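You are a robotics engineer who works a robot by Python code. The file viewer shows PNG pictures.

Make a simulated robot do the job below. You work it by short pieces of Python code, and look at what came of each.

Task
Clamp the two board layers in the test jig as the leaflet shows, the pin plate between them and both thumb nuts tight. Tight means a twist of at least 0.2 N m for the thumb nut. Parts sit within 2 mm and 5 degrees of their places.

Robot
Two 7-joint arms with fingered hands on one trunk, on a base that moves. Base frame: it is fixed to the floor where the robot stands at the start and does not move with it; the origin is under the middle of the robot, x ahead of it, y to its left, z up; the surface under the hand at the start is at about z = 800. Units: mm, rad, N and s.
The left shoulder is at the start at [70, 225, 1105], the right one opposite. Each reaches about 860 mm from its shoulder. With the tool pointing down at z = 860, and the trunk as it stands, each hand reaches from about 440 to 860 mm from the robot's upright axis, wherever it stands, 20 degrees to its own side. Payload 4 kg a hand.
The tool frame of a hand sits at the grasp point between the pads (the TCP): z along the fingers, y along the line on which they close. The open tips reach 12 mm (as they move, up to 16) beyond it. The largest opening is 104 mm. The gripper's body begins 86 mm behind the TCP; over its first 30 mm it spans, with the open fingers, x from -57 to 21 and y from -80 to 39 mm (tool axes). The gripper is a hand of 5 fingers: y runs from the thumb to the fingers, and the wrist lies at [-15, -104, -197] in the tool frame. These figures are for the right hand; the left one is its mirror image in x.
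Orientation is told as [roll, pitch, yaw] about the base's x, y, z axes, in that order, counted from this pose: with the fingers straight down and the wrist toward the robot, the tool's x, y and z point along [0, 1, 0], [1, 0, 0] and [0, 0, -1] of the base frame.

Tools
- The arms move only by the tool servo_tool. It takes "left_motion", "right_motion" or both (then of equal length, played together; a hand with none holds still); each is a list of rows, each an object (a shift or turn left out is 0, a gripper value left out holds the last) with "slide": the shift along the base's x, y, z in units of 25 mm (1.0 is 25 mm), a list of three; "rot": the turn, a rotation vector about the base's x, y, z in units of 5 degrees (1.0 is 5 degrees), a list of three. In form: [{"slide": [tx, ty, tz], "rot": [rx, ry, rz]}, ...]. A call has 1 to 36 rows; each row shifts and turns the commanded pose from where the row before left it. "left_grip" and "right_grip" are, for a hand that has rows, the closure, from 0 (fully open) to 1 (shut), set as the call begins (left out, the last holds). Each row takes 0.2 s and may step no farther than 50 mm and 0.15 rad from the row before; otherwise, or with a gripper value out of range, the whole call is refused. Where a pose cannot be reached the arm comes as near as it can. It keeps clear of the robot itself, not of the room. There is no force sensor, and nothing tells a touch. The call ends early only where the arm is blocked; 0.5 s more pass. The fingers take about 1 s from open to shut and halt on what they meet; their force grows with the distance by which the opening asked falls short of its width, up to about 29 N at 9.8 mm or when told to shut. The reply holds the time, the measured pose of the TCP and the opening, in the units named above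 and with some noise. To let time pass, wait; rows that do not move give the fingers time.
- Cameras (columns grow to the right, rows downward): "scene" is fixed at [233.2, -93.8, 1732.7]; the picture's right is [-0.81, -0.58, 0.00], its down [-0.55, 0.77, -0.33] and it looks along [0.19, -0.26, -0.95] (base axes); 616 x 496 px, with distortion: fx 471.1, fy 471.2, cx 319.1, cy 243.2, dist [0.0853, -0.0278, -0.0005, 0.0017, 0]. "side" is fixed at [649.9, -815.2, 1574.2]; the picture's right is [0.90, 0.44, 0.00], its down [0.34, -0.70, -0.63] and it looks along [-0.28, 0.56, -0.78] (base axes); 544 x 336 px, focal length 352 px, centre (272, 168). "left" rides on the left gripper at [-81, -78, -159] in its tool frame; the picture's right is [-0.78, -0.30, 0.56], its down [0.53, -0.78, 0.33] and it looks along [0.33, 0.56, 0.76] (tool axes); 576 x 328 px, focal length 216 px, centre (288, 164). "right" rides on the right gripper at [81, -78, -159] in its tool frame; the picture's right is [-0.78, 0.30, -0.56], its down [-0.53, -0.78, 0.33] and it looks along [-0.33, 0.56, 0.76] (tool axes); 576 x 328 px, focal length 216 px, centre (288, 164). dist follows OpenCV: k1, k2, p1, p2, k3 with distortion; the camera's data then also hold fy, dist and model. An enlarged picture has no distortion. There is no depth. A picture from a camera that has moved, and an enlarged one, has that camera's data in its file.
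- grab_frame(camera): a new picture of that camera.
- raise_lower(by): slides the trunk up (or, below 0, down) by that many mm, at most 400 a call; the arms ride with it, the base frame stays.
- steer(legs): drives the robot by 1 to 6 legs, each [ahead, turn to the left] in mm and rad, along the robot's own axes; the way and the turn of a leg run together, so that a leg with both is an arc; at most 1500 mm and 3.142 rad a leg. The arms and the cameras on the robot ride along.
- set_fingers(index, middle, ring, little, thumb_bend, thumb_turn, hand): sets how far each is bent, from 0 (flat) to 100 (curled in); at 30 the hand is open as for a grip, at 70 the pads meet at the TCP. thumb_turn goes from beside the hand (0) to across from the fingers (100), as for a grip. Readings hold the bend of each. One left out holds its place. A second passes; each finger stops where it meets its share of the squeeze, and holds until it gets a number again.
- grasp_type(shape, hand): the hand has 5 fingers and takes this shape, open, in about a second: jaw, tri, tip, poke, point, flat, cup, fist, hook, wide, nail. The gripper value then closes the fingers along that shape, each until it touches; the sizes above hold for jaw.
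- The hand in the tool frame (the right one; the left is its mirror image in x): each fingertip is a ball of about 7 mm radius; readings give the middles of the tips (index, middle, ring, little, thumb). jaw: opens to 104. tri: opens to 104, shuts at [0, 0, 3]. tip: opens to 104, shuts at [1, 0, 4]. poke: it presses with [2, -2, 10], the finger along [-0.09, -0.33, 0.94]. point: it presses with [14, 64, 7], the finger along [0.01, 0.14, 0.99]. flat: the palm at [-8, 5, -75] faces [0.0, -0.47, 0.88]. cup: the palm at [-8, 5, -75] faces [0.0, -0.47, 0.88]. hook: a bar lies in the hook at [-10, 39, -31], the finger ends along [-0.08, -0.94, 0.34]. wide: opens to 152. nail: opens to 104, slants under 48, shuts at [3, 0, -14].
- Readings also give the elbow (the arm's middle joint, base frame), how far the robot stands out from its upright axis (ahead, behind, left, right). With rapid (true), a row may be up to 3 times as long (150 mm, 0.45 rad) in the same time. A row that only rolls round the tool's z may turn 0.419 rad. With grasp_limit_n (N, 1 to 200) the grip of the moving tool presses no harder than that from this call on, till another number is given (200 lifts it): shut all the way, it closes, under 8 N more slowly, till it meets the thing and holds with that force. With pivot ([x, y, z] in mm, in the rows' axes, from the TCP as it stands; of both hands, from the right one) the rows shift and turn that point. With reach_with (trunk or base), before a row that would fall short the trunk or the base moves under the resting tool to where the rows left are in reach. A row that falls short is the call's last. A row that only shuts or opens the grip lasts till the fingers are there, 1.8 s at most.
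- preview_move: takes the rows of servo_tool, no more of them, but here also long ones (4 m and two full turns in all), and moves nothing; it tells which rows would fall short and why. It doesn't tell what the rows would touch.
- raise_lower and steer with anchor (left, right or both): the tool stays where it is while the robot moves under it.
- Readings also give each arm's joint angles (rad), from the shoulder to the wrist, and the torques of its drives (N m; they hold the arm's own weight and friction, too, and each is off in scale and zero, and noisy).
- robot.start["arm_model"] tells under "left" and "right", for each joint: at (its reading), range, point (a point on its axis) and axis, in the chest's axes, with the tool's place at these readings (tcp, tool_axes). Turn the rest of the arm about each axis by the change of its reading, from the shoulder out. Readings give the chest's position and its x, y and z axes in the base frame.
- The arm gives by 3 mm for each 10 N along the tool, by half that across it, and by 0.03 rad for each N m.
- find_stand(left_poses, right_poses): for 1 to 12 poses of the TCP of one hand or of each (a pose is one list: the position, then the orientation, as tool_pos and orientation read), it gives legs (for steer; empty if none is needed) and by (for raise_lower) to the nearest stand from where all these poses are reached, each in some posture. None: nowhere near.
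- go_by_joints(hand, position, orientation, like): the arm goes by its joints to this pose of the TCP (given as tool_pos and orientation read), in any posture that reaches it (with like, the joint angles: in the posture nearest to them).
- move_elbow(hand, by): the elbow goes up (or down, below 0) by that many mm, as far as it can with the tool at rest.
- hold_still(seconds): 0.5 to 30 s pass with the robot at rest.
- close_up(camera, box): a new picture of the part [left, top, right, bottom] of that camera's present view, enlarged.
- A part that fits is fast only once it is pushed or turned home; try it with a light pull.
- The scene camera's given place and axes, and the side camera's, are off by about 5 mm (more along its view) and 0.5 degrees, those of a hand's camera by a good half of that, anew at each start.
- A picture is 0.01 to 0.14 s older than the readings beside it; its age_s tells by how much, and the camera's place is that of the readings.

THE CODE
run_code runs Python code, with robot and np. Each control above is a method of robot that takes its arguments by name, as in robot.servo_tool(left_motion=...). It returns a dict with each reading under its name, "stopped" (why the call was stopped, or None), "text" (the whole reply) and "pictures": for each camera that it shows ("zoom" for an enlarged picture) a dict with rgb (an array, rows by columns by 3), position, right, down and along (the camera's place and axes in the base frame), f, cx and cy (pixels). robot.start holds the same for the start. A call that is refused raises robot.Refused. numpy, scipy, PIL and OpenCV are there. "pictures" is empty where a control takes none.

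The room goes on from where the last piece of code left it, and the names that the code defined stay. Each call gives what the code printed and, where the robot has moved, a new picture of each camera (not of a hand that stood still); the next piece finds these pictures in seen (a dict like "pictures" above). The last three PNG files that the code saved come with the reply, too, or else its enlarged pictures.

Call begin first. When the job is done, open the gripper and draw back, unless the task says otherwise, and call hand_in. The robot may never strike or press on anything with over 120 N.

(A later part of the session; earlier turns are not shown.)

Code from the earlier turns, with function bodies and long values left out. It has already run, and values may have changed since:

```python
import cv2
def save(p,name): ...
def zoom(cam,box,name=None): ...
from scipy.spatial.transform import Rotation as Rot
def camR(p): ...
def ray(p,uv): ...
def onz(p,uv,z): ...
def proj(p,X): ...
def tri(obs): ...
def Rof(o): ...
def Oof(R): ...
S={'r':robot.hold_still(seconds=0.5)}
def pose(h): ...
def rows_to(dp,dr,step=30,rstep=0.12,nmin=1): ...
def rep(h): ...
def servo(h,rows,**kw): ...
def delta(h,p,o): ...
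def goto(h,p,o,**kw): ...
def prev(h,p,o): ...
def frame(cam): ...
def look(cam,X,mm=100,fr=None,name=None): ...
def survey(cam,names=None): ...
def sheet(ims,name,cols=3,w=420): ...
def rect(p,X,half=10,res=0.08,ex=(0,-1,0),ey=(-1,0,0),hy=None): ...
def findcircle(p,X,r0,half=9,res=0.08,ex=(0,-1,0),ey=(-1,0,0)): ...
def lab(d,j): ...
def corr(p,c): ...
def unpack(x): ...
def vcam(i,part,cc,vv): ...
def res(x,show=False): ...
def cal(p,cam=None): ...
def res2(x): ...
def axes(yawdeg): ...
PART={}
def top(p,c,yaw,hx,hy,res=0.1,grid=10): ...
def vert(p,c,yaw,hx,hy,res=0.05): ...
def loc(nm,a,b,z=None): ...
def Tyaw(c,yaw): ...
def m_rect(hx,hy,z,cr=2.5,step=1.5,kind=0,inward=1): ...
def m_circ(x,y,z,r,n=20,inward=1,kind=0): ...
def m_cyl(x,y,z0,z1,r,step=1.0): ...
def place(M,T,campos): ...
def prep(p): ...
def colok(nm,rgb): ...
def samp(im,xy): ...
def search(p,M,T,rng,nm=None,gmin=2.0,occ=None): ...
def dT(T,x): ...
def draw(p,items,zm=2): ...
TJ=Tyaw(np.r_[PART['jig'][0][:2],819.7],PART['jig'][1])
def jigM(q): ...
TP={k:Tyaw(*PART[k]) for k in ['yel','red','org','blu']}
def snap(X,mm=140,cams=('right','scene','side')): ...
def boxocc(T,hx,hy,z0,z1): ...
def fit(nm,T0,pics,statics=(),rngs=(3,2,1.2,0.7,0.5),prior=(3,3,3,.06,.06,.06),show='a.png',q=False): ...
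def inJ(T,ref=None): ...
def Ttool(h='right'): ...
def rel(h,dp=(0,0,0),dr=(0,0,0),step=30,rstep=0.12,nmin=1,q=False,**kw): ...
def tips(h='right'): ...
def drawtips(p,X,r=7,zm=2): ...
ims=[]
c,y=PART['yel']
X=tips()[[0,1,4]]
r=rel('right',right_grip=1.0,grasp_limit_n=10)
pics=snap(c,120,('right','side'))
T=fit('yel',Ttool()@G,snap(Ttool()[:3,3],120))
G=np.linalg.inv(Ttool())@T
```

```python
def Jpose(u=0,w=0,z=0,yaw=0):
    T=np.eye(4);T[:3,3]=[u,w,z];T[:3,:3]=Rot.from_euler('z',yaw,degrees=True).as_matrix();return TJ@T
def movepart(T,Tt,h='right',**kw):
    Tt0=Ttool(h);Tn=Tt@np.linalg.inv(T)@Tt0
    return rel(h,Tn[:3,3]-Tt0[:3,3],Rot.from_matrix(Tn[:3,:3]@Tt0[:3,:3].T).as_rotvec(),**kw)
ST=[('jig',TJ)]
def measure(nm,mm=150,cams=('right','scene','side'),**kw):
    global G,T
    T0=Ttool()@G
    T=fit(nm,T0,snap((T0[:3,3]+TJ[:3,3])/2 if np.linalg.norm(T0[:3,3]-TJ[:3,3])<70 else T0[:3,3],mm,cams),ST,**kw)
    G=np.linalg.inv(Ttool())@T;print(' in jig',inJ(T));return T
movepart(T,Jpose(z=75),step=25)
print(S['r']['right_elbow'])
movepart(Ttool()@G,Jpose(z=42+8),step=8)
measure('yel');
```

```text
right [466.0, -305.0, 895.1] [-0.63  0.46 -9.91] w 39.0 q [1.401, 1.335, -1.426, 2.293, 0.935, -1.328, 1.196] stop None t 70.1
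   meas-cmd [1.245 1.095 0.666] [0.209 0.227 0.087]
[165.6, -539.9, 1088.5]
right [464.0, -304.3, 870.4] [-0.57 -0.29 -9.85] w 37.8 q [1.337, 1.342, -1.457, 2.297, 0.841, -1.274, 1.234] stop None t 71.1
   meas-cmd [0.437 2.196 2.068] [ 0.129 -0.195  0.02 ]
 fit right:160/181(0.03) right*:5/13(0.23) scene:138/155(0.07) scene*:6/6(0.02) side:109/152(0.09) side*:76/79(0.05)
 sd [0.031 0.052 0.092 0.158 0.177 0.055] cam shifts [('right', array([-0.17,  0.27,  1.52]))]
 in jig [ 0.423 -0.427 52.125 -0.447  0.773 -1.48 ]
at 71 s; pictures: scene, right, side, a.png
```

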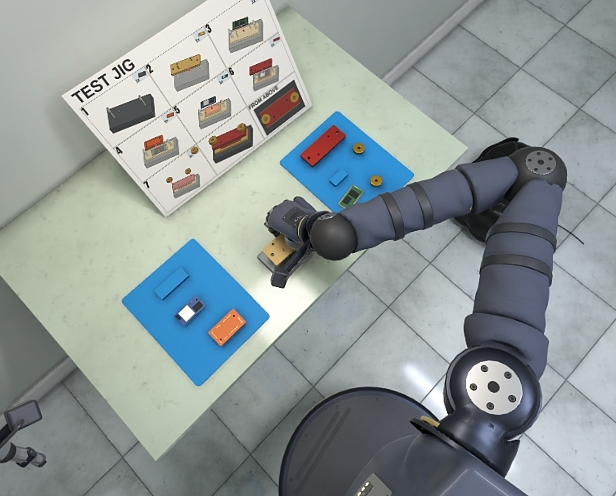

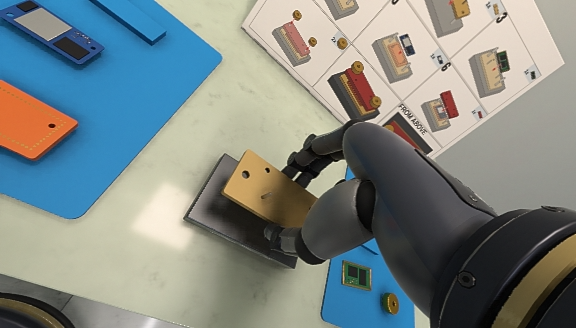

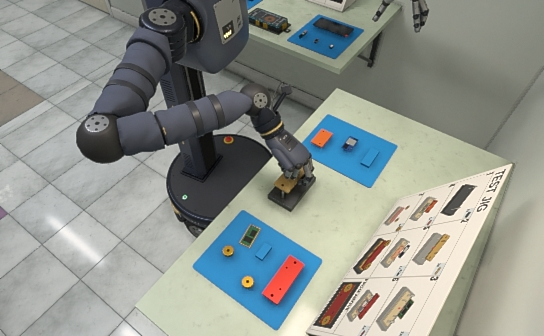

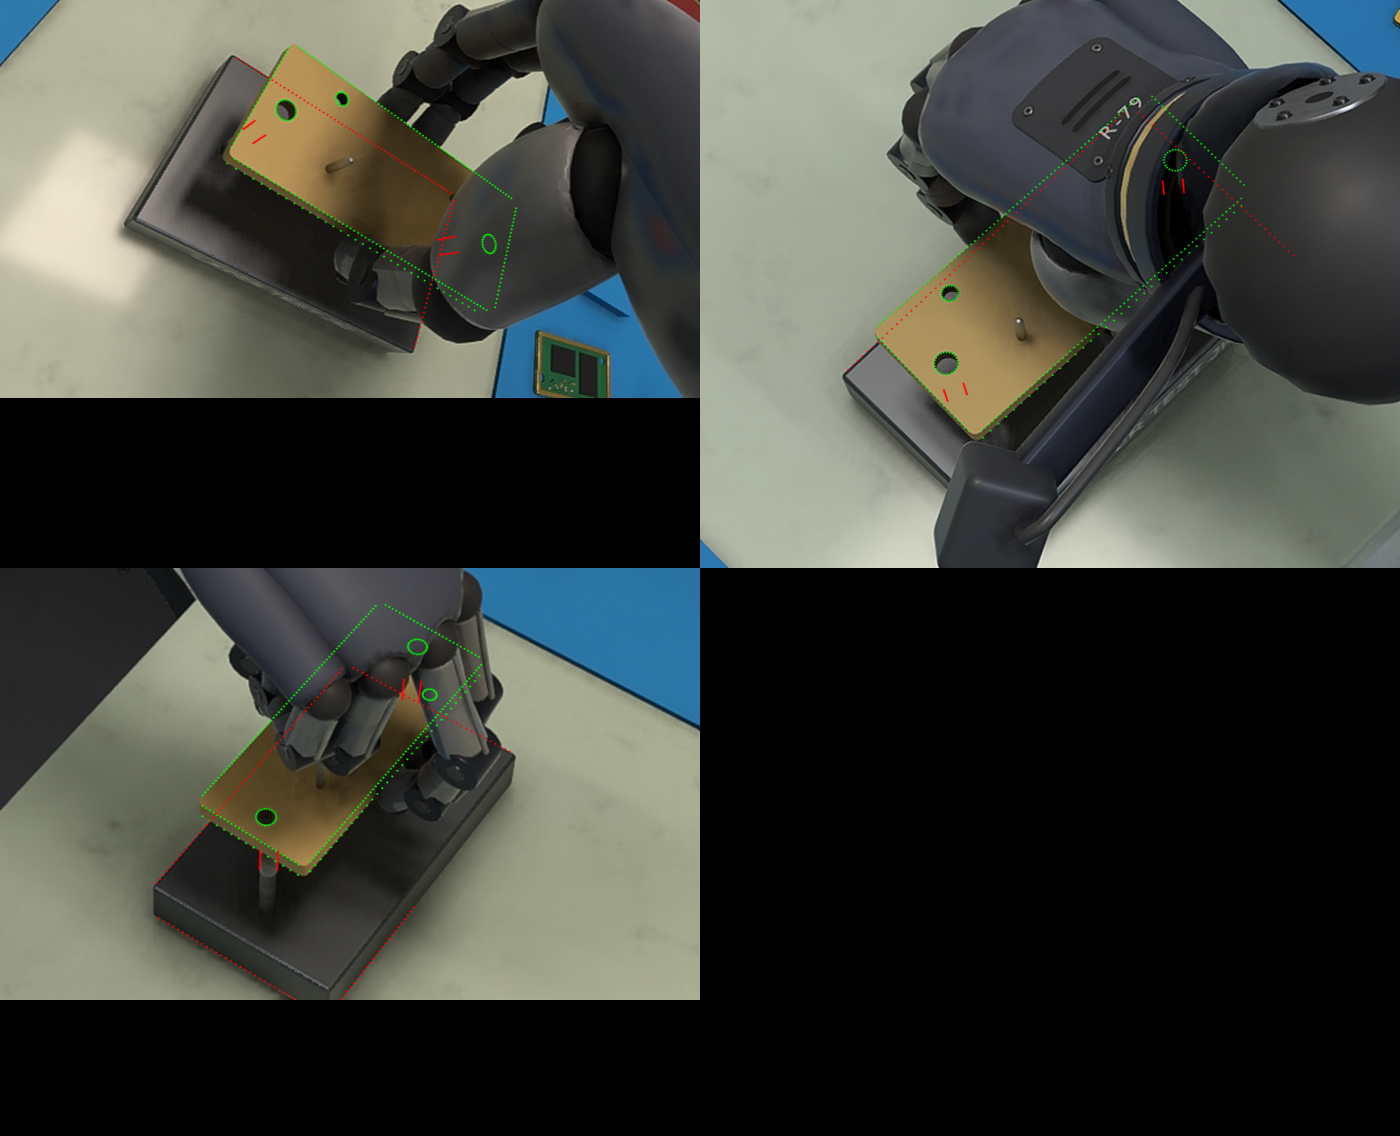

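```python
print(G,S['r']['right_fingertips'])
for i in range(2):
    S['r']=robot.hold_still(seconds=2);rep('right');print(S['r']['right_fingertips'])
    measure('yel',show=None);print(G[:3,3])
X=tips()[[0,1,4]]
sheet([drawtips(cal(look(c_,X.mean(0),70)),X) for c_ in ['right','side']],'a.png',cols=2,w=800)
```

```text
[[-1.    -0.019 -0.024 -1.64 ]
 [-0.019  1.     0.013 -1.231]
 [ 0.023  0.013 -1.    -1.415]
 [ 0.     0.     0.     1.   ]] [[7.7, 26.2, 3.9], [-9.0, 25.9, 4.0], [-25.2, -3.5, -64.7], [-37.0, -5.8, -71.3], [0.9, -28.0, 3.0]]
right [464.1, -304.1, 870.7] [-0.57 -0.29 -9.85] w 38.1 q [1.337, 1.34, -1.457, 2.297, 0.841, -1.274, 1.234] stop None t 73.1
[[8.4, 24.7, 4.0], [-9.0, 25.9, 4.0], [-25.2, -3.5, -64.7], [-37.0, -5.8, -71.3], [-1.2, -27.9, 3.0]]
 fit right:164/182(0.03) right*:12/12(0.02) scene:140/146(0.06) scene*:6/6(0.02) side:128/151(0.06) side*:67/72(0.05)
 sd [0.029 0.05  0.079 0.146 0.167 0.051] cam shifts [('right', array([-0.3 , -0.01,  0.36]))]
 in jig [ 1.722 -0.642 50.92  -0.387  2.672  0.804]
[-3.14  -1.509  0.104]
right [464.1, -304.1, 870.7] [-0.57 -0.29 -9.85] w 38.1 q [1.337, 1.34, -1.457, 2.297, 0.841, -1.274, 1.234] stop None t 75.1
[[8.9, 25.7, 3.7], [-9.0, 25.9, 4.0], [-25.2, -3.5, -64.7], [-37.0, -5.8, -71.3], [-0.7, -27.9, 2.6]]
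 fit right:166/180(0.03) right*:12/13(0.04) scene:143/151(0.06) scene*:6/6(0.02) side:122/147(0.06) side*:75/79(0.06)
 sd [0.031 0.049 0.086 0.153 0.165 0.055] cam shifts [('right', array([-0.29, -0.06,  0.4 ]))]
 in jig [ 1.346 -0.477 50.867 -0.568  2.041 -0.441]
[-2.762 -1.347  0.154]
at 75 s; pictures: scene, side, a.png
```

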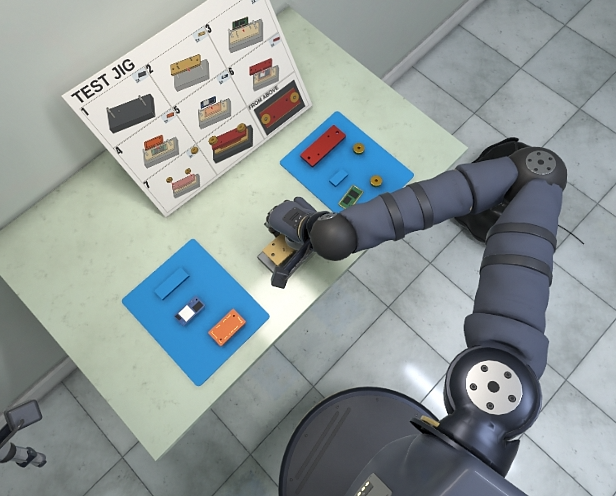

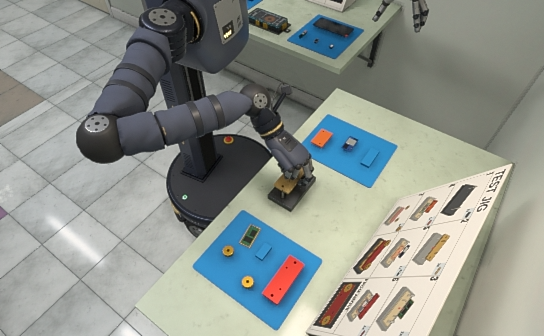

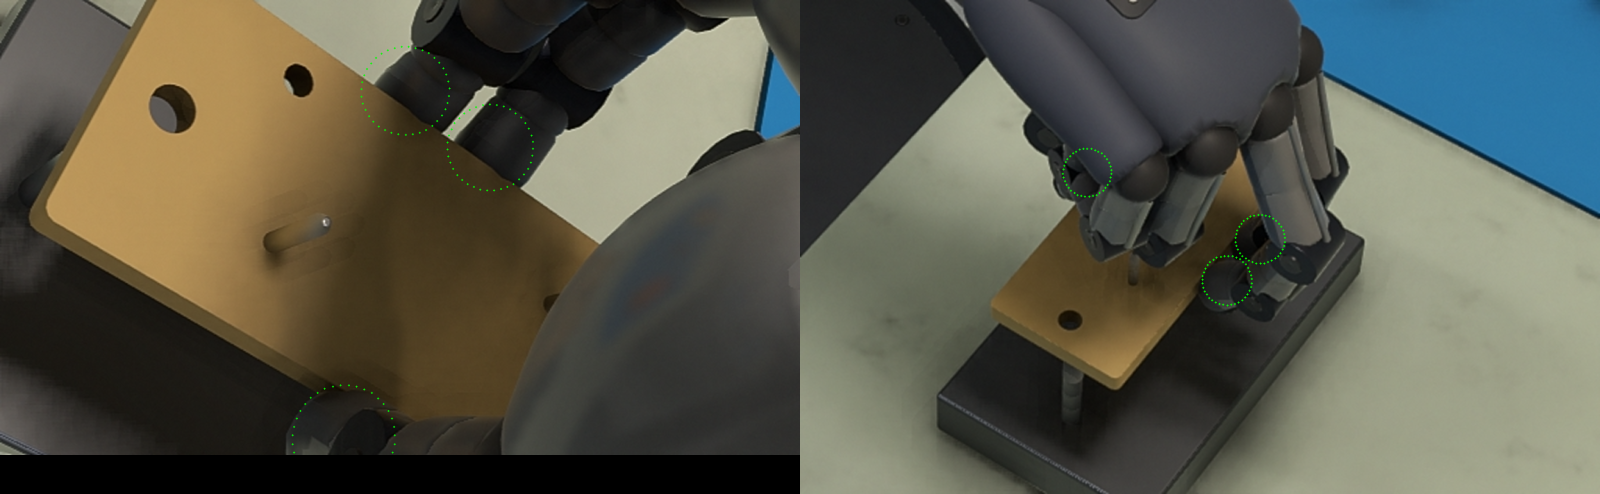

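```python
for i in range(8):
    r=S['r']=robot.hold_still(seconds=0.5);f=r['right_fingertips'];print(r['clock'],r['right_width'],f[0],f[1],f[4],r['right_bend'])
    if i%2: measure('yel',show=None,q=True)
print(r['text'])
```

```text
75.6 38.1 [8.9, 25.7, 3.7] [-9.0, 25.9, 4.0] [-0.7, -27.9, 2.6] [55.0, 55.0, 100.0, 100.0, 55.0, 100.0]
76.1 38.1 [8.9, 25.7, 3.7] [-9.0, 25.9, 4.0] [-0.7, -27.9, 2.6] [55.0, 55.0, 100.0, 100.0, 55.0, 100.0]
 in jig [ 1.342 -0.471 50.858 -0.571  2.018 -0.449]
76.6 38.1 [8.9, 25.7, 3.7] [-9.0, 25.9, 4.0] [-0.7, -27.9, 2.6] [55.0, 55.0, 100.0, 100.0, 55.0, 100.0]
77.2 38.6 [8.9, 25.7, 3.7] [-9.0, 25.9, 4.0] [-0.7, -27.9, 2.6] [56.0, 56.0, 100.0, 100.0, 55.0, 100.0]
 in jig [ 1.328 -0.484 50.885 -0.58   2.035 -0.447]
77.7 38.7 [8.9, 25.7, 3.7] [-9.0, 25.9, 4.0] [-0.7, -27.9, 2.6] [56.0, 56.0, 100.0, 100.0, 55.0, 100.0]
78.2 38.7 [8.9, 25.7, 3.7] [-9.0, 25.9, 4.0] [-0.7, -27.9, 2.6] [56.0, 56.0, 100.0, 100.0, 55.0, 100.0]
 in jig [ 1.112 -0.702 51.066 -0.178  0.312 -0.551]
78.7 38.7 [8.9, 25.7, 3.7] [-9.0, 25.9, 4.0] [-0.7, -27.9, 2.6] [56.0, 56.0, 100.0, 100.0, 55.0, 100.0]
79.2 38.7 [8.9, 25.7, 3.7] [-9.0, 25.9, 4.0] [-0.7, -27.9, 2.6] [56.0, 56.0, 100.0, 100.0, 55.0, 100.0]
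 in jig [ 1.12  -0.693 51.054 -0.169  0.279 -0.55 ]
clock: 79.2
left_tool_pos: [559.4, 170.4, 1060.5]
left_orientation: [0.002, 0.004, 0.007]
left_width: 103.6
left_shape: jaw
left_bend: [30.0, 30.0, 30.0, 30.0, 30.0, 97.0]
left_fingertips: [[-6.0, 58.2, 3.5], [10.8, 58.9, 4.3], [27.9, 60.2, 0.2], [43.0, 56.7, -18.9], [0.5, -59.2, 0.7]]
left_joint angles: [1.55, 0.71, -1.047, 1.854, 1.108, -1.751, 0.974]
left_joint torques: [15.8, -0.16, 6.97, -0.84, -0.65, 0.53, 0.03]
left_elbow: [333.4, 425.4, 1109.6]
right_tool_pos: [464.1, -304.1, 870.7]
right_orientation: [-0.01, -0.005, -0.172]
right_width: 38.7
right_shape: tri
right_bend: [56.0, 56.0, 100.0, 100.0, 55.0, 100.0]
right_fingertips: [[8.9, 25.7, 3.7], [-9.0, 25.9, 4.0], [-25.2, -3.5, -64.7], [-37.0, -5.8, -71.3], [-0.7, -27.9, 2.6]]
right_joint angles: [1.337, 1.34, -1.457, 2.297, 0.841, -1.274, 1.234]
right_joint torques: [9.27, 2.87, 7.19, 0.21, -0.66, 0.22, -0.05]
right_elbow: [162.8, -541.3, 1085.1]
trunk travel left (down, up): [-600.0, 340.0]
robot x, y, heading: [3.0, -0.5, -0.002]
stands out: [635.0, 270.0, 504.0, 610.0]
chest position: [-0.9, 0.6, 1103.7]
chest axes: [[1.0, 0.0, -0.0002], [0.0, 1.0, 0.0001], [0.0002, -0.0001, 1.0]]
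at 79 s; pictures: scene, side, 292_zoom.png, 294_zoom.png, 296_zoom.png
```

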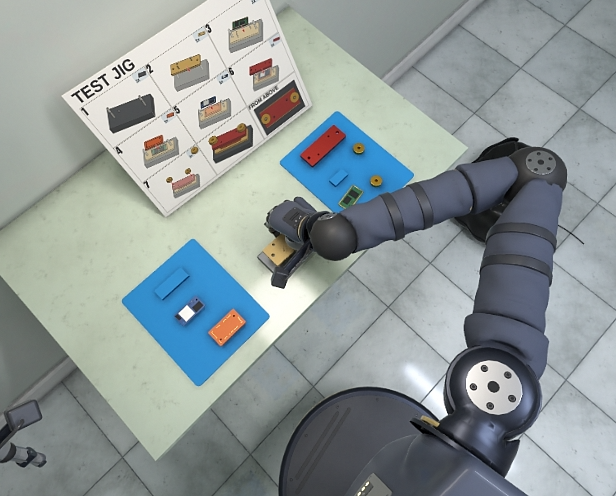

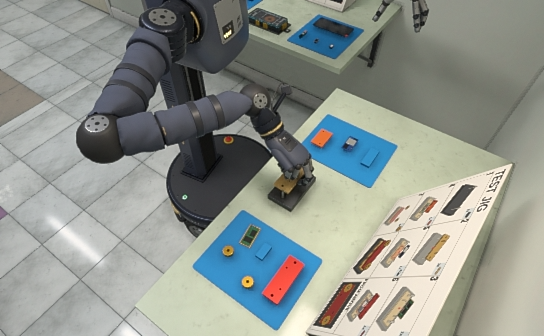

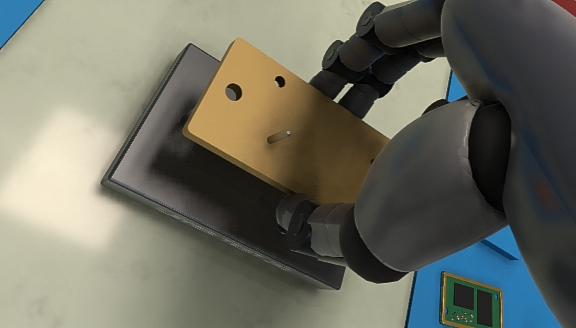

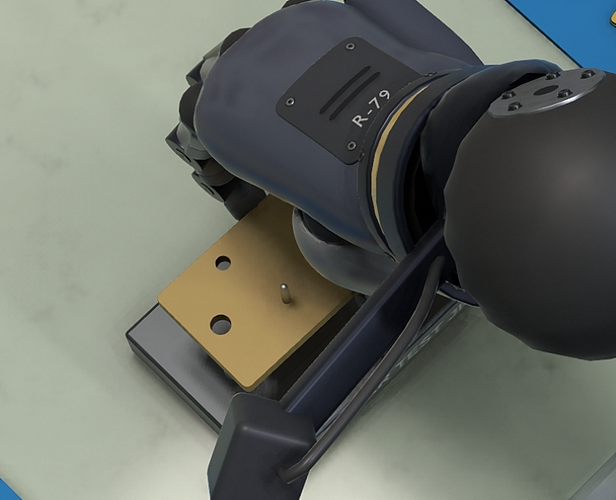

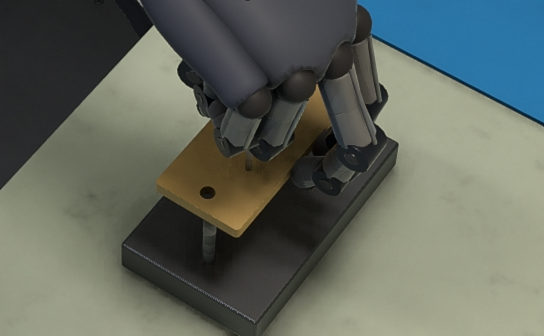

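```python
def holeerr(T,hs,zb):
    return np.array([(np.linalg.inv(TJ)@T@[a,b,zb,1])[:3]-[a,b,0] for a,b in hs])
HS=[(-45,0),(45,0)];PS=[(-24,-9),(24,7)]
def align(nm,z,hs,zb,tol=0.2,n=5,**kw):
    for i in range(n):
        movepart(T,Jpose(z=z),q=True,step=5)
        measure(nm,q=True,**kw);e=holeerr(T,hs,zb);print('   holes',e.ravel(),'w',S['r']['right_width'])
        if np.linalg.norm(e[:,:2],axis=1).max()<tol and abs(inJ(T)[2]-z)<0.7: return True
    return False
align('yel',42.1+4,HS,-6,tol=0.5,n=2)
align('yel',42.1+1.8,HS,-6)
```

```text
in jig [ 0.242 -0.791 45.659 -0.243  0.003 -0.057]
   holes [ 0.242 -0.771 39.662  0.242 -0.861 39.657] w 38.7
 in jig [ 0.85  -0.115 45.83  -0.018 -0.127  0.614]
   holes [ 0.866 -0.598 39.73   0.861  0.366 39.929] w 38.7
 in jig [-0.057  0.757 44.037  0.085 -0.088  0.346]
   holes [-0.047  0.494 37.967 -0.049  1.037 38.106] w 38.7
 in jig [ 0.002 -0.755 43.282 -0.024  0.296 -0.302]
   holes [-0.027 -0.52  37.514 -0.03  -0.994 37.05 ] w 38.7
 in jig [-0.108 -0.572 43.902 -0.239  0.082 -0.121]
   holes [-0.116 -0.501 37.967 -0.117 -0.692 37.838] w 38.7
 in jig [-0.502  0.425 44.469  0.142 -0.236  0.479]
   holes [-0.476  0.064 38.283 -0.48   0.816 38.655] w 38.7
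 in jig [-0.092  0.173 43.86   0.194 -0.14   0.177]
   holes [-0.077  0.054 37.749 -0.078  0.332 37.97 ] w 38.2
at 83 s; pictures: scene, right, side, a.png
```

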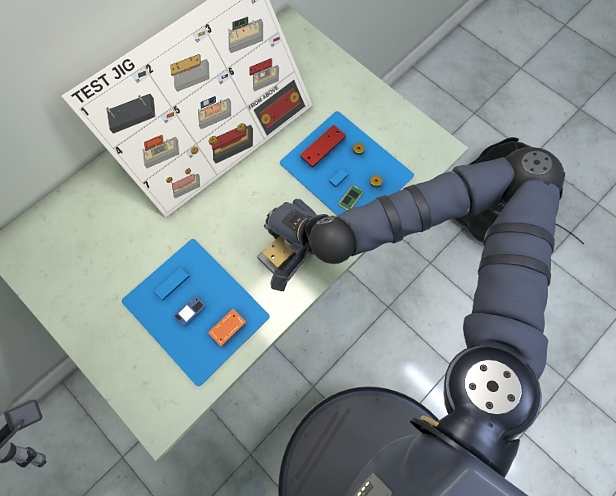

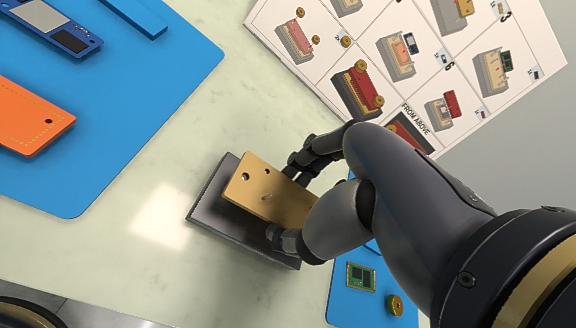

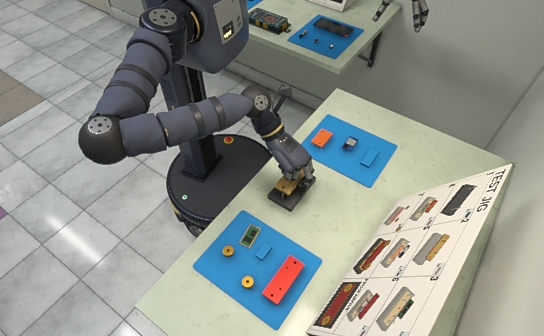

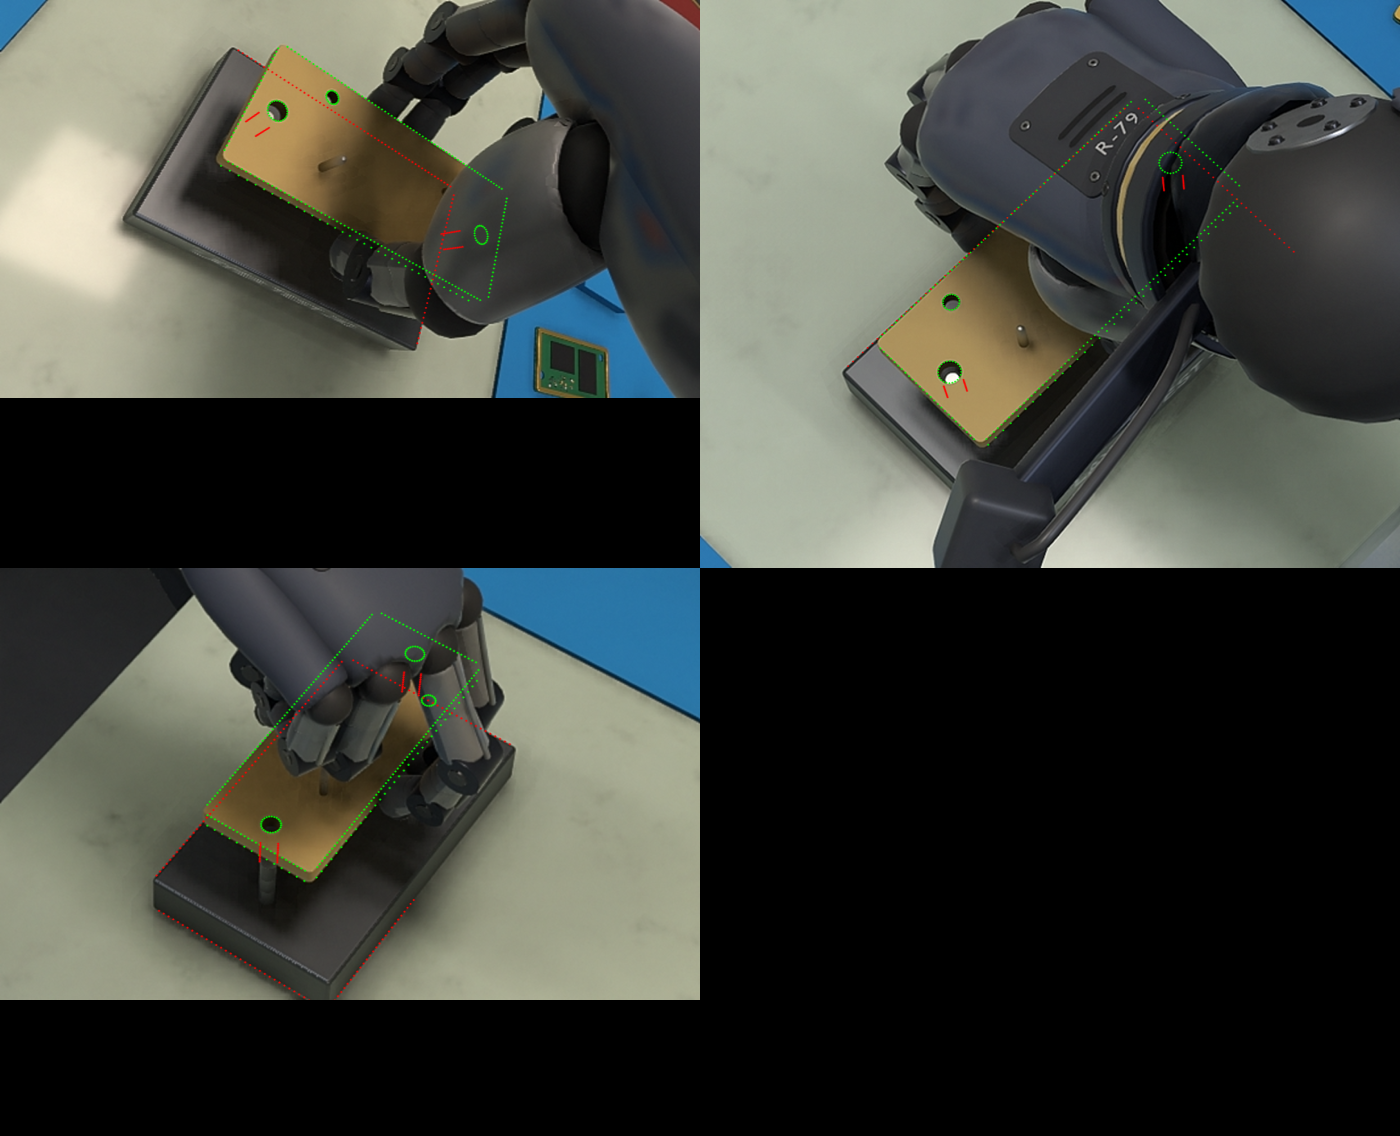

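```python
def down(nm,dz,hs,zb,step=2,**kw):
    z0=inJ(T)[2];g0=G.copy()
    rel('right',[0,0,-dz],q=True,step=step);measure(nm,q=True,**kw)
    print('   went',round(z0-inJ(T)[2],2),'of',dz,'holes',holeerr(T,hs,zb).ravel(),'w',S['r']['right_width'],'G',G[:3,3])
    return abs(z0-inJ(T)[2]-dz)<1.2 and np.abs(inJ(T)[3:5]).max()<3
for dz in [3,3,5,6,6,6]:
    if not down('yel',dz,HS,-6): break
```

```text
in jig [-0.217  0.322 40.319  0.834  2.076 -0.754]
   went 3.54 of 3 holes [-0.4    0.991 35.958 -0.467 -0.17  32.69 ] w 37.6 G [-0.676 -2.78   0.159]
 in jig [-0.028  0.345 38.483  0.638  4.472 -0.623]
   went 1.84 of 3 holes [-0.356  0.883 36.013 -0.636 -0.055 28.99 ] w 37.6 G [-1.526 -1.094 -2.07 ]
at 84 s; pictures: scene, right, side, a.png
```

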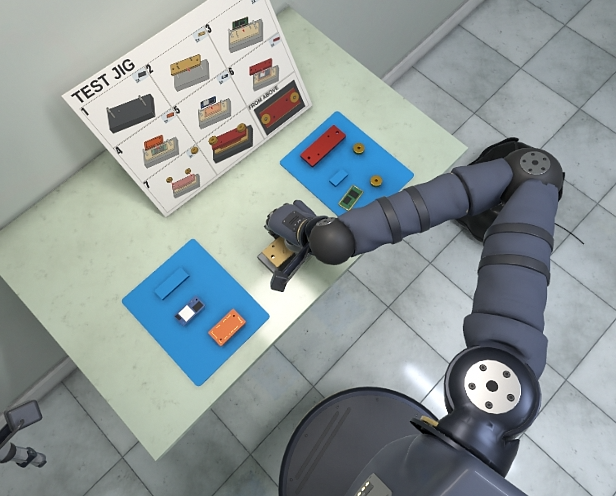

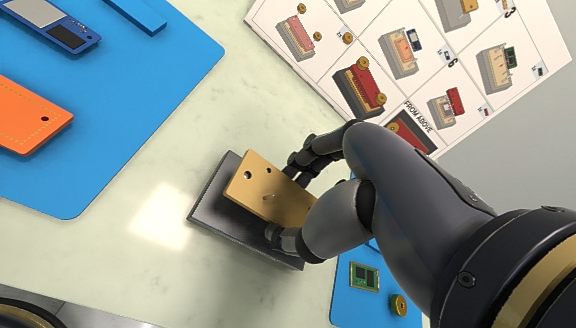

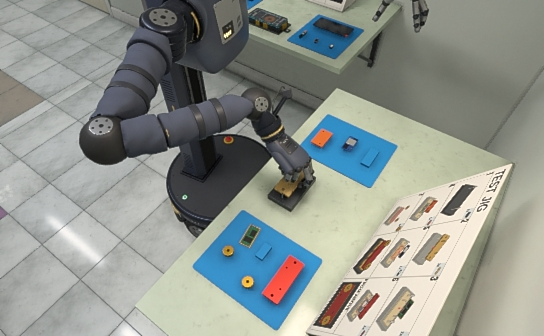

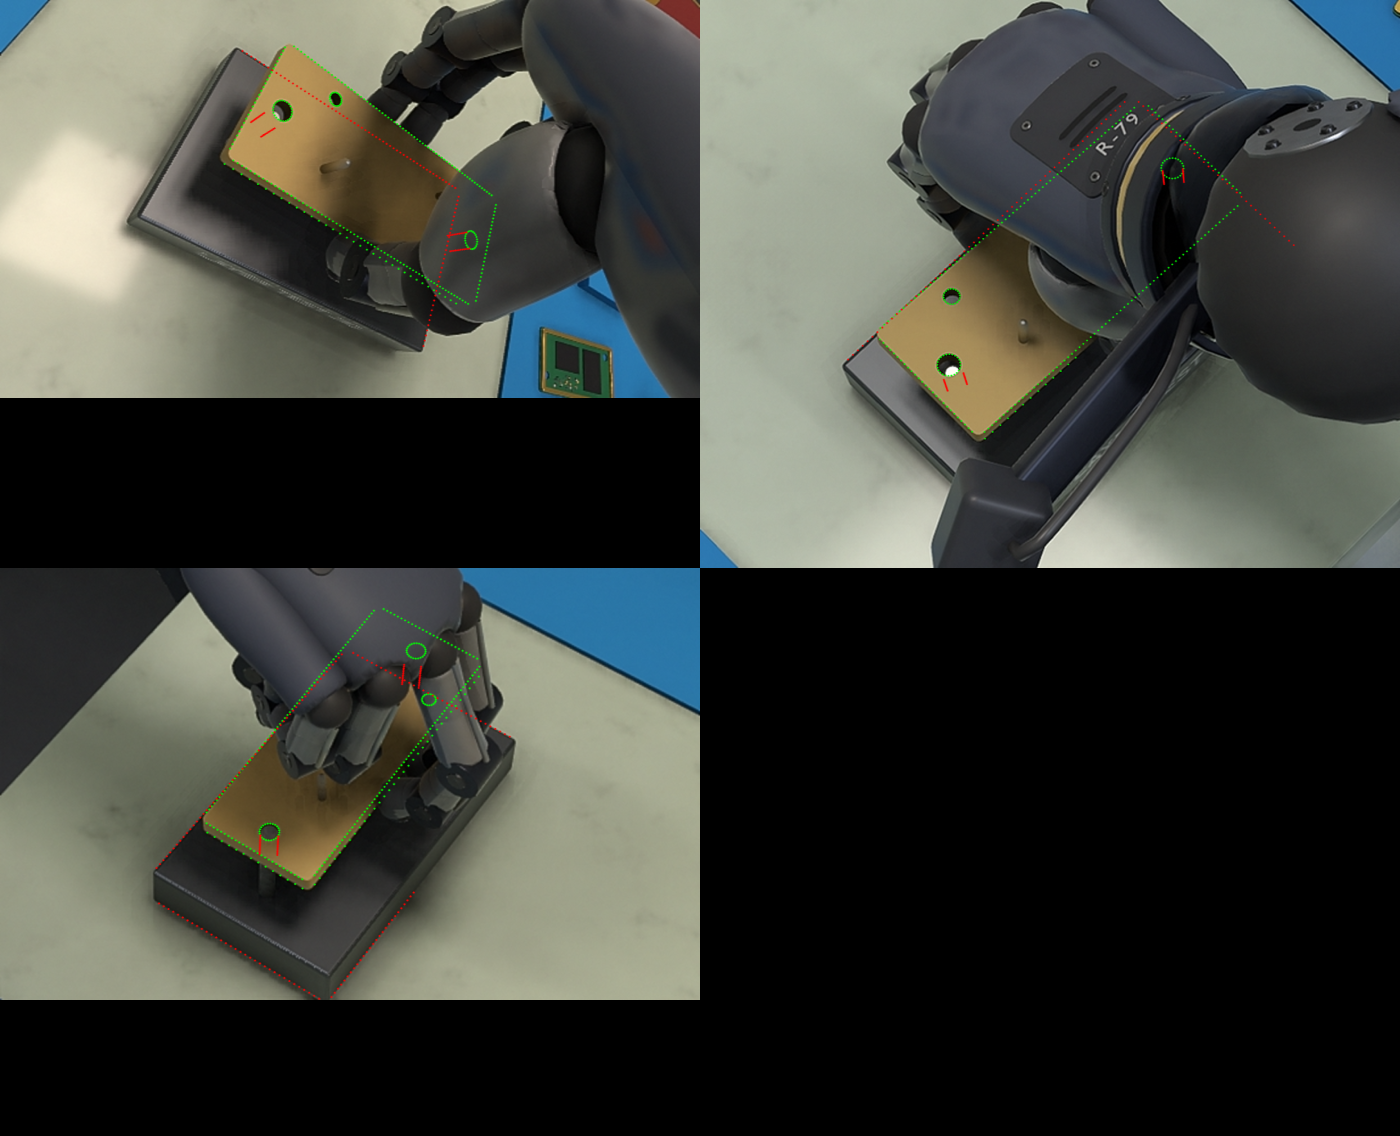

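```python
def about(P,rv,dp=(0,0,0),h='right',**kw):
    rv=np.radians(rv)@TJ[:3,:3].T;p=Ttool(h)[:3,3];P=np.array(P)
    return rel(h,Rot.from_rotvec(rv).apply(p-P)+P-p+np.array(dp)@TJ[:3,:3].T,rv,**kw)
def J(u,w,z): return (TJ@[u,w,z,1])[:3]
about(J(45,0,33),[0,0,0.7],[0.3,0,1.5],q=True,nmin=2);measure('yel',q=True);print(holeerr(T,HS,-6).ravel(),G[:3,3],S['r']['right_width'])
```

```text
in jig [-0.154 -0.599 38.814  0.796  0.669  0.   ]
[-0.221 -0.52  33.341 -0.227 -0.512 32.289] [-1.072 -2.119 -0.621] 37.6
at 85 s; pictures: scene, side, a.png
```

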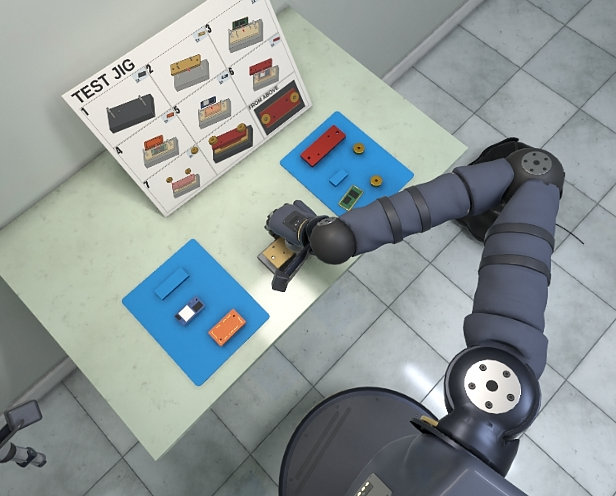

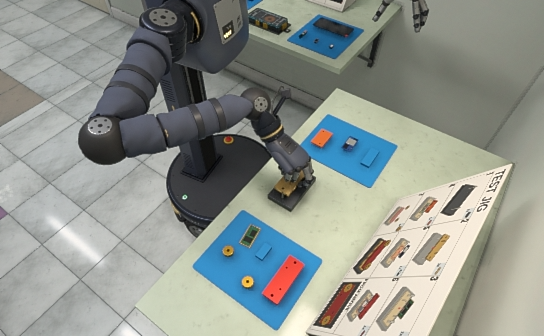

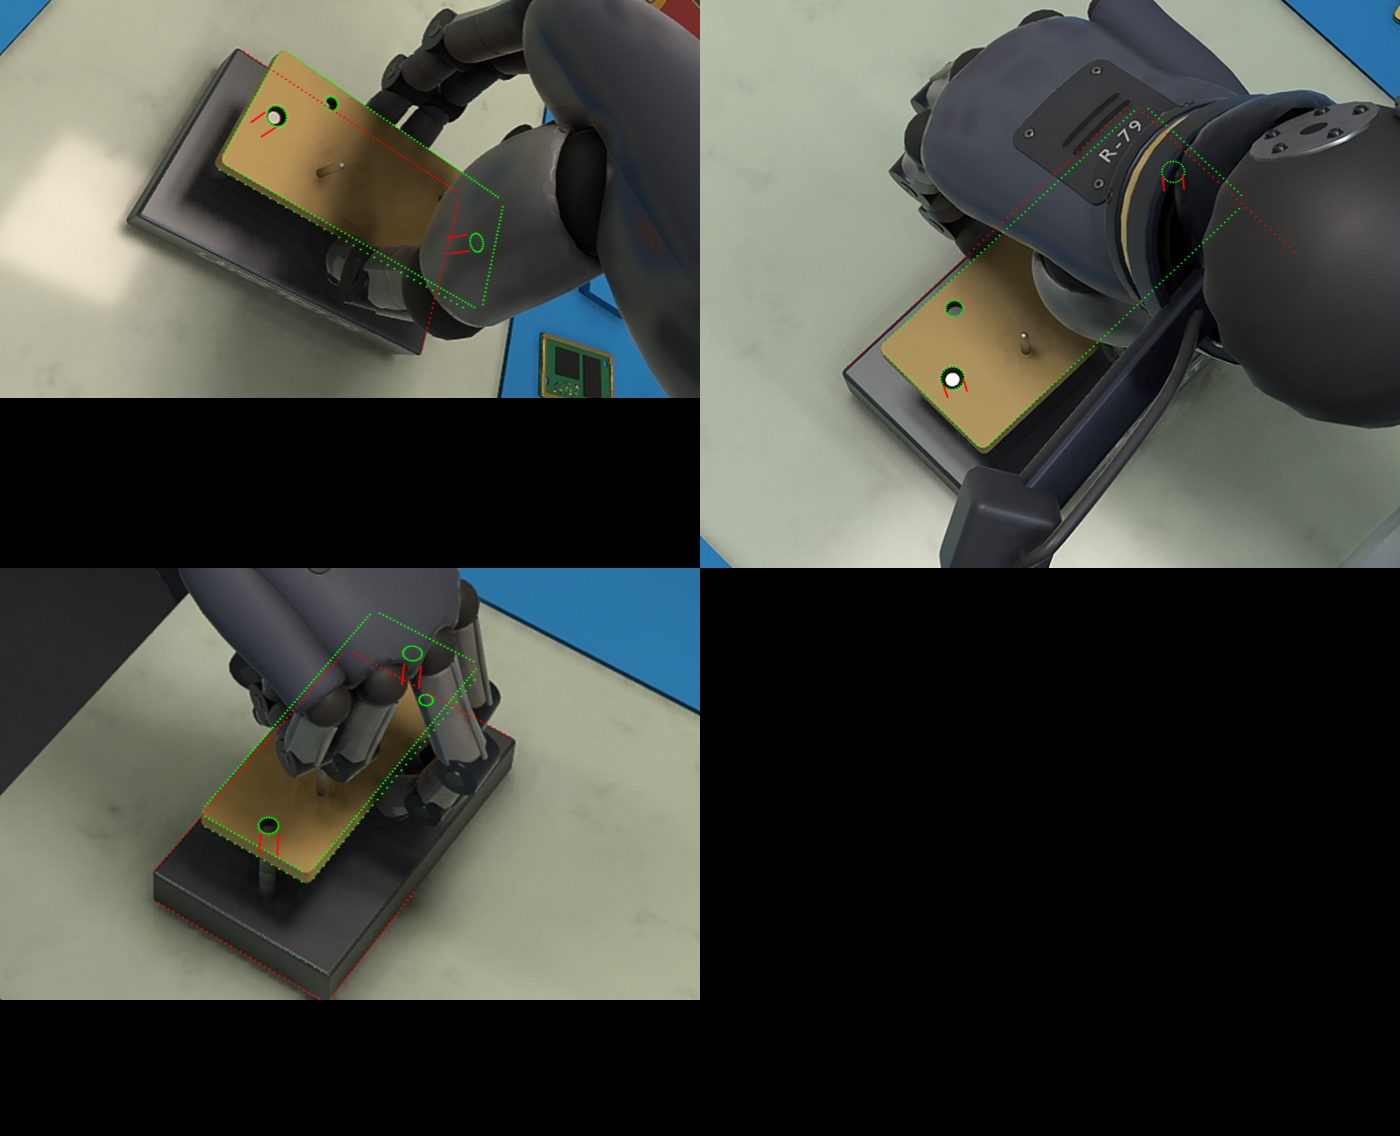

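```python
def down(nm,dz,hs,zb,step=2,k=0.6,**kw):
    a=inJ(T);z0=a[2]
    rel('right',TJ[:3,:3]@[-k*a[0],-k*a[1],-dz],TJ[:3,:3]@np.radians([0,0,-k*a[5]]),q=True,step=step);measure(nm,q=True,**kw)
    print('   went',round(z0-inJ(T)[2],2),'of',dz,'holes',holeerr(T,hs,zb).ravel(),'w',S['r']['right_width'],'G',G[:3,3],'tips z',tips()[[0,1,4],2]-TJ[2,3])
    return abs(z0-inJ(T)[2]-dz)<1.4 and np.abs(inJ(T)[3:5]).max()<3
for dz in [4,5,5,5,4]:
    if not down('yel',dz,HS,-6): break
```

```text
in jig [ 0.582 -0.347 35.807  0.484 -0.103  0.332]
   went 3.01 of 4 holes [ 0.593 -0.557 29.725  0.592 -0.036 29.889] w 37.7 G [-2.317 -1.272 -0.683] tips z [31.558 31.565 31.983]
 in jig [ 0.061 -0.136 29.511  0.396 -0.126  0.314]
   went 6.3 of 5 holes [ 0.075 -0.341 23.411  0.073  0.152 23.611] w 37.7 G [-2.445 -0.974  1.72 ] tips z [27.658 27.665 28.083]
 in jig [ 0.595  0.374 24.314  0.365 -0.408  0.161]
   went 5.2 of 5 holes [ 0.639  0.287 17.993  0.636  0.538 18.634] w 37.7 G [-0.142 -1.427 -0.628] tips z [20.158 20.165 20.583]
 in jig [-0.589 -0.149 20.03   0.164 -0.178 -0.619]
   went 4.28 of 5 holes [-0.567  0.355 13.891 -0.573 -0.619 14.169] w 38.0 G [-0.478 -1.29  -0.933] tips z [15.473 15.39  16.117]
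 in jig [-0.53  -0.097 15.691 -0.02   0.405 -0.69 ]
   went 4.34 of 4 holes [-0.568  0.443 10.008 -0.577 -0.641  9.373] w 38.0 G [-0.565 -1.94  -1.4  ] tips z [10.699 10.616 11.289]
at 90 s; pictures: scene, right, side, a.png
```

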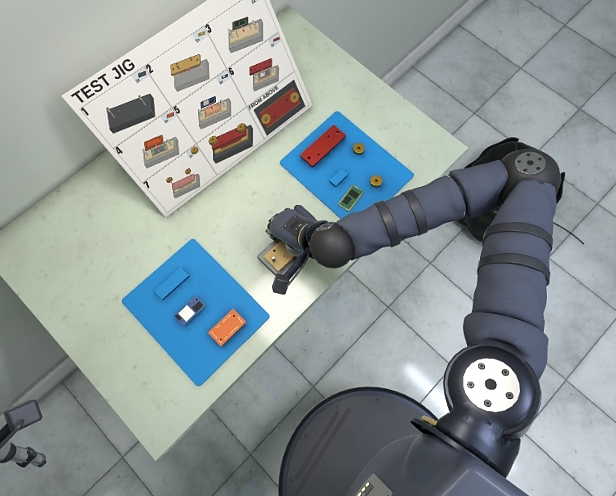

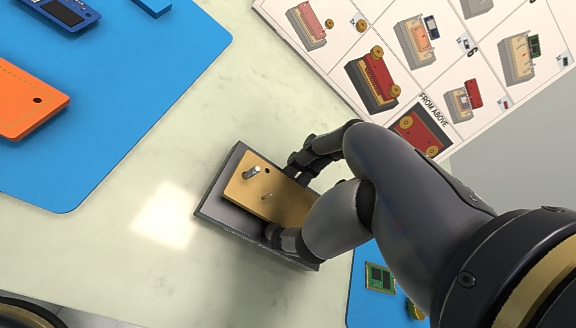

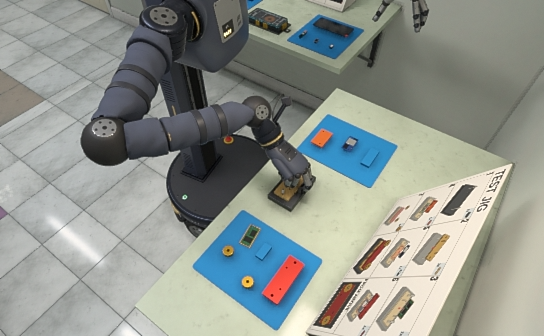

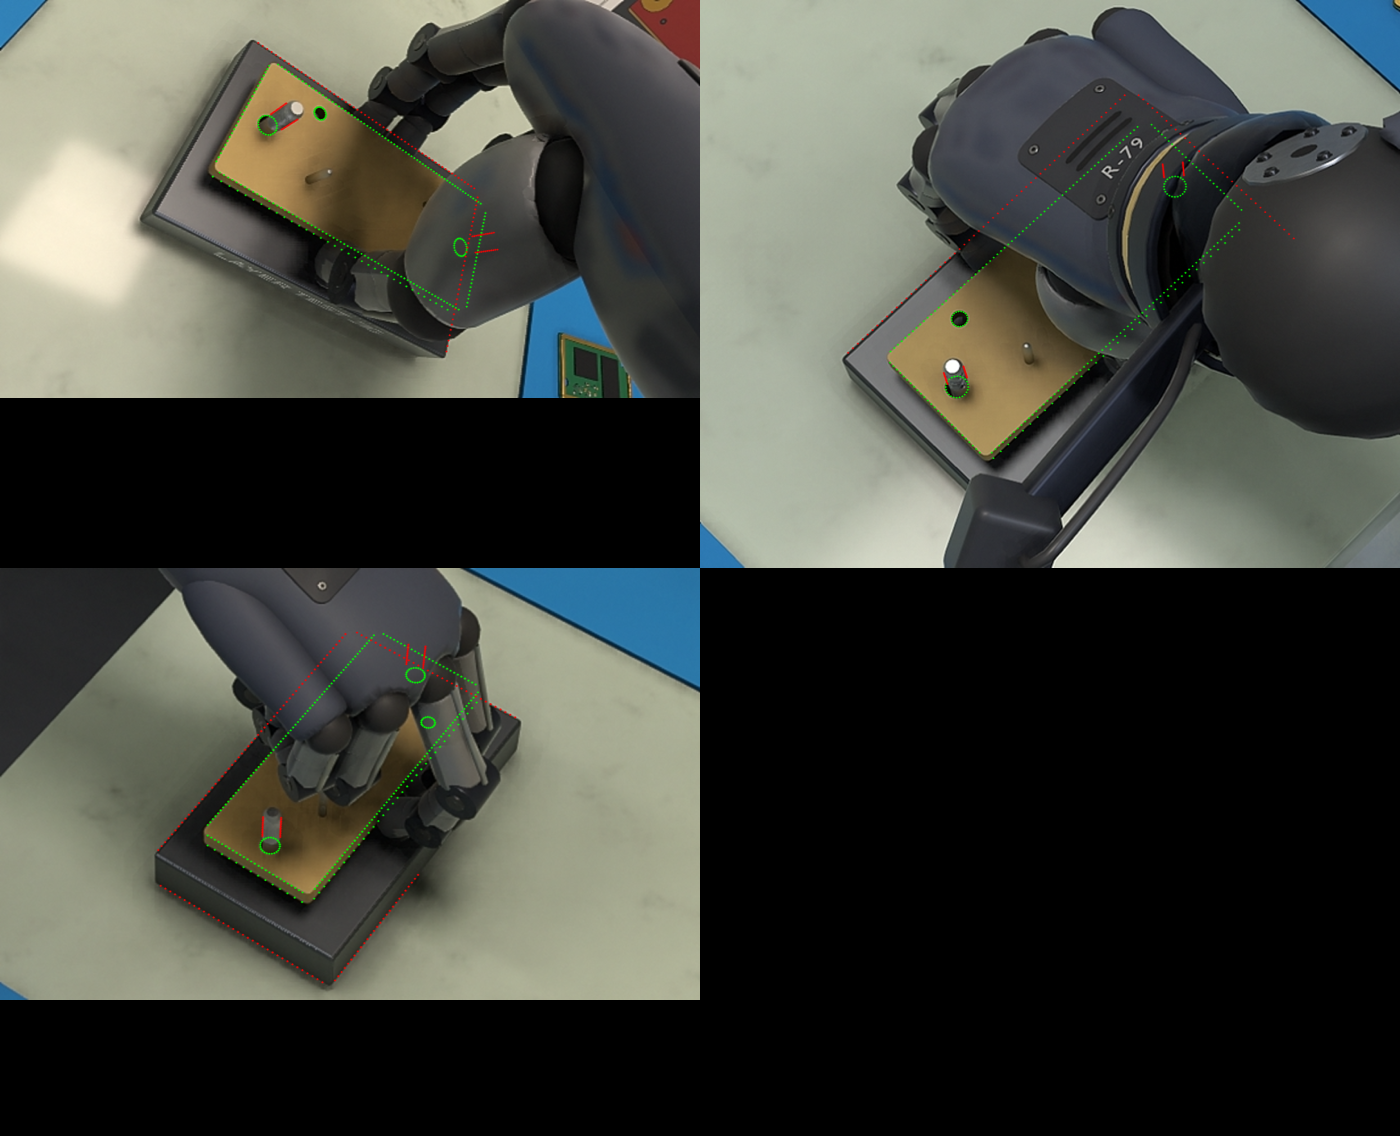

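```python
down('yel',3.5,HS,-6,show=None)
rel('right',right_grip=0.42,nmin=3)
rel('right',[0,0,60],step=15)
T=fit('yel',Jpose(z=5.7),snap(J(0,0,10),140),ST);print(inJ(T))
```

```text
in jig [ 0.045 -0.348 13.194 -0.003  0.189 -0.429]
   went 2.5 of 3.5 holes [ 0.026 -0.011  7.342  0.023 -0.685  7.046] w 38.0 G [-1.247 -1.775 -0.686] tips z [8.821 8.791 9.547]
right [464.1, -304.8, 830.4] [-0.86 -0.34 -9.4 ] w 61.5 q [1.241, 1.319, -1.506, 2.265, 0.707, -1.199, 1.29] stop None t 92.2
   meas-cmd [-1.392  0.761 -0.412] [ 0.121  0.222 -0.113]
right [463.6, -304.0, 891.5] [-0.74 -0.52 -9.28] w 61.3 q [1.347, 1.34, -1.401, 2.307, 0.892, -1.314, 1.204] stop None t 93.4
   meas-cmd [-1.892  1.561  0.688] [0.206 0.034 0.002]
 fit right:204/214(0.03) right*:112/124(0.04) scene:81/97(0.03) scene*:61/65(0.06) side:186/229(0.06) side*:155/170(0.05)
 sd [0.02  0.034 0.051 0.07  0.141 0.037] cam shifts [('right', array([ 0.73, -0.12, -0.31]))]
[-0.462  0.221  6.116 -0.224 -0.043 -0.001]
at 93 s; pictures: scene, right, side, a.png
```

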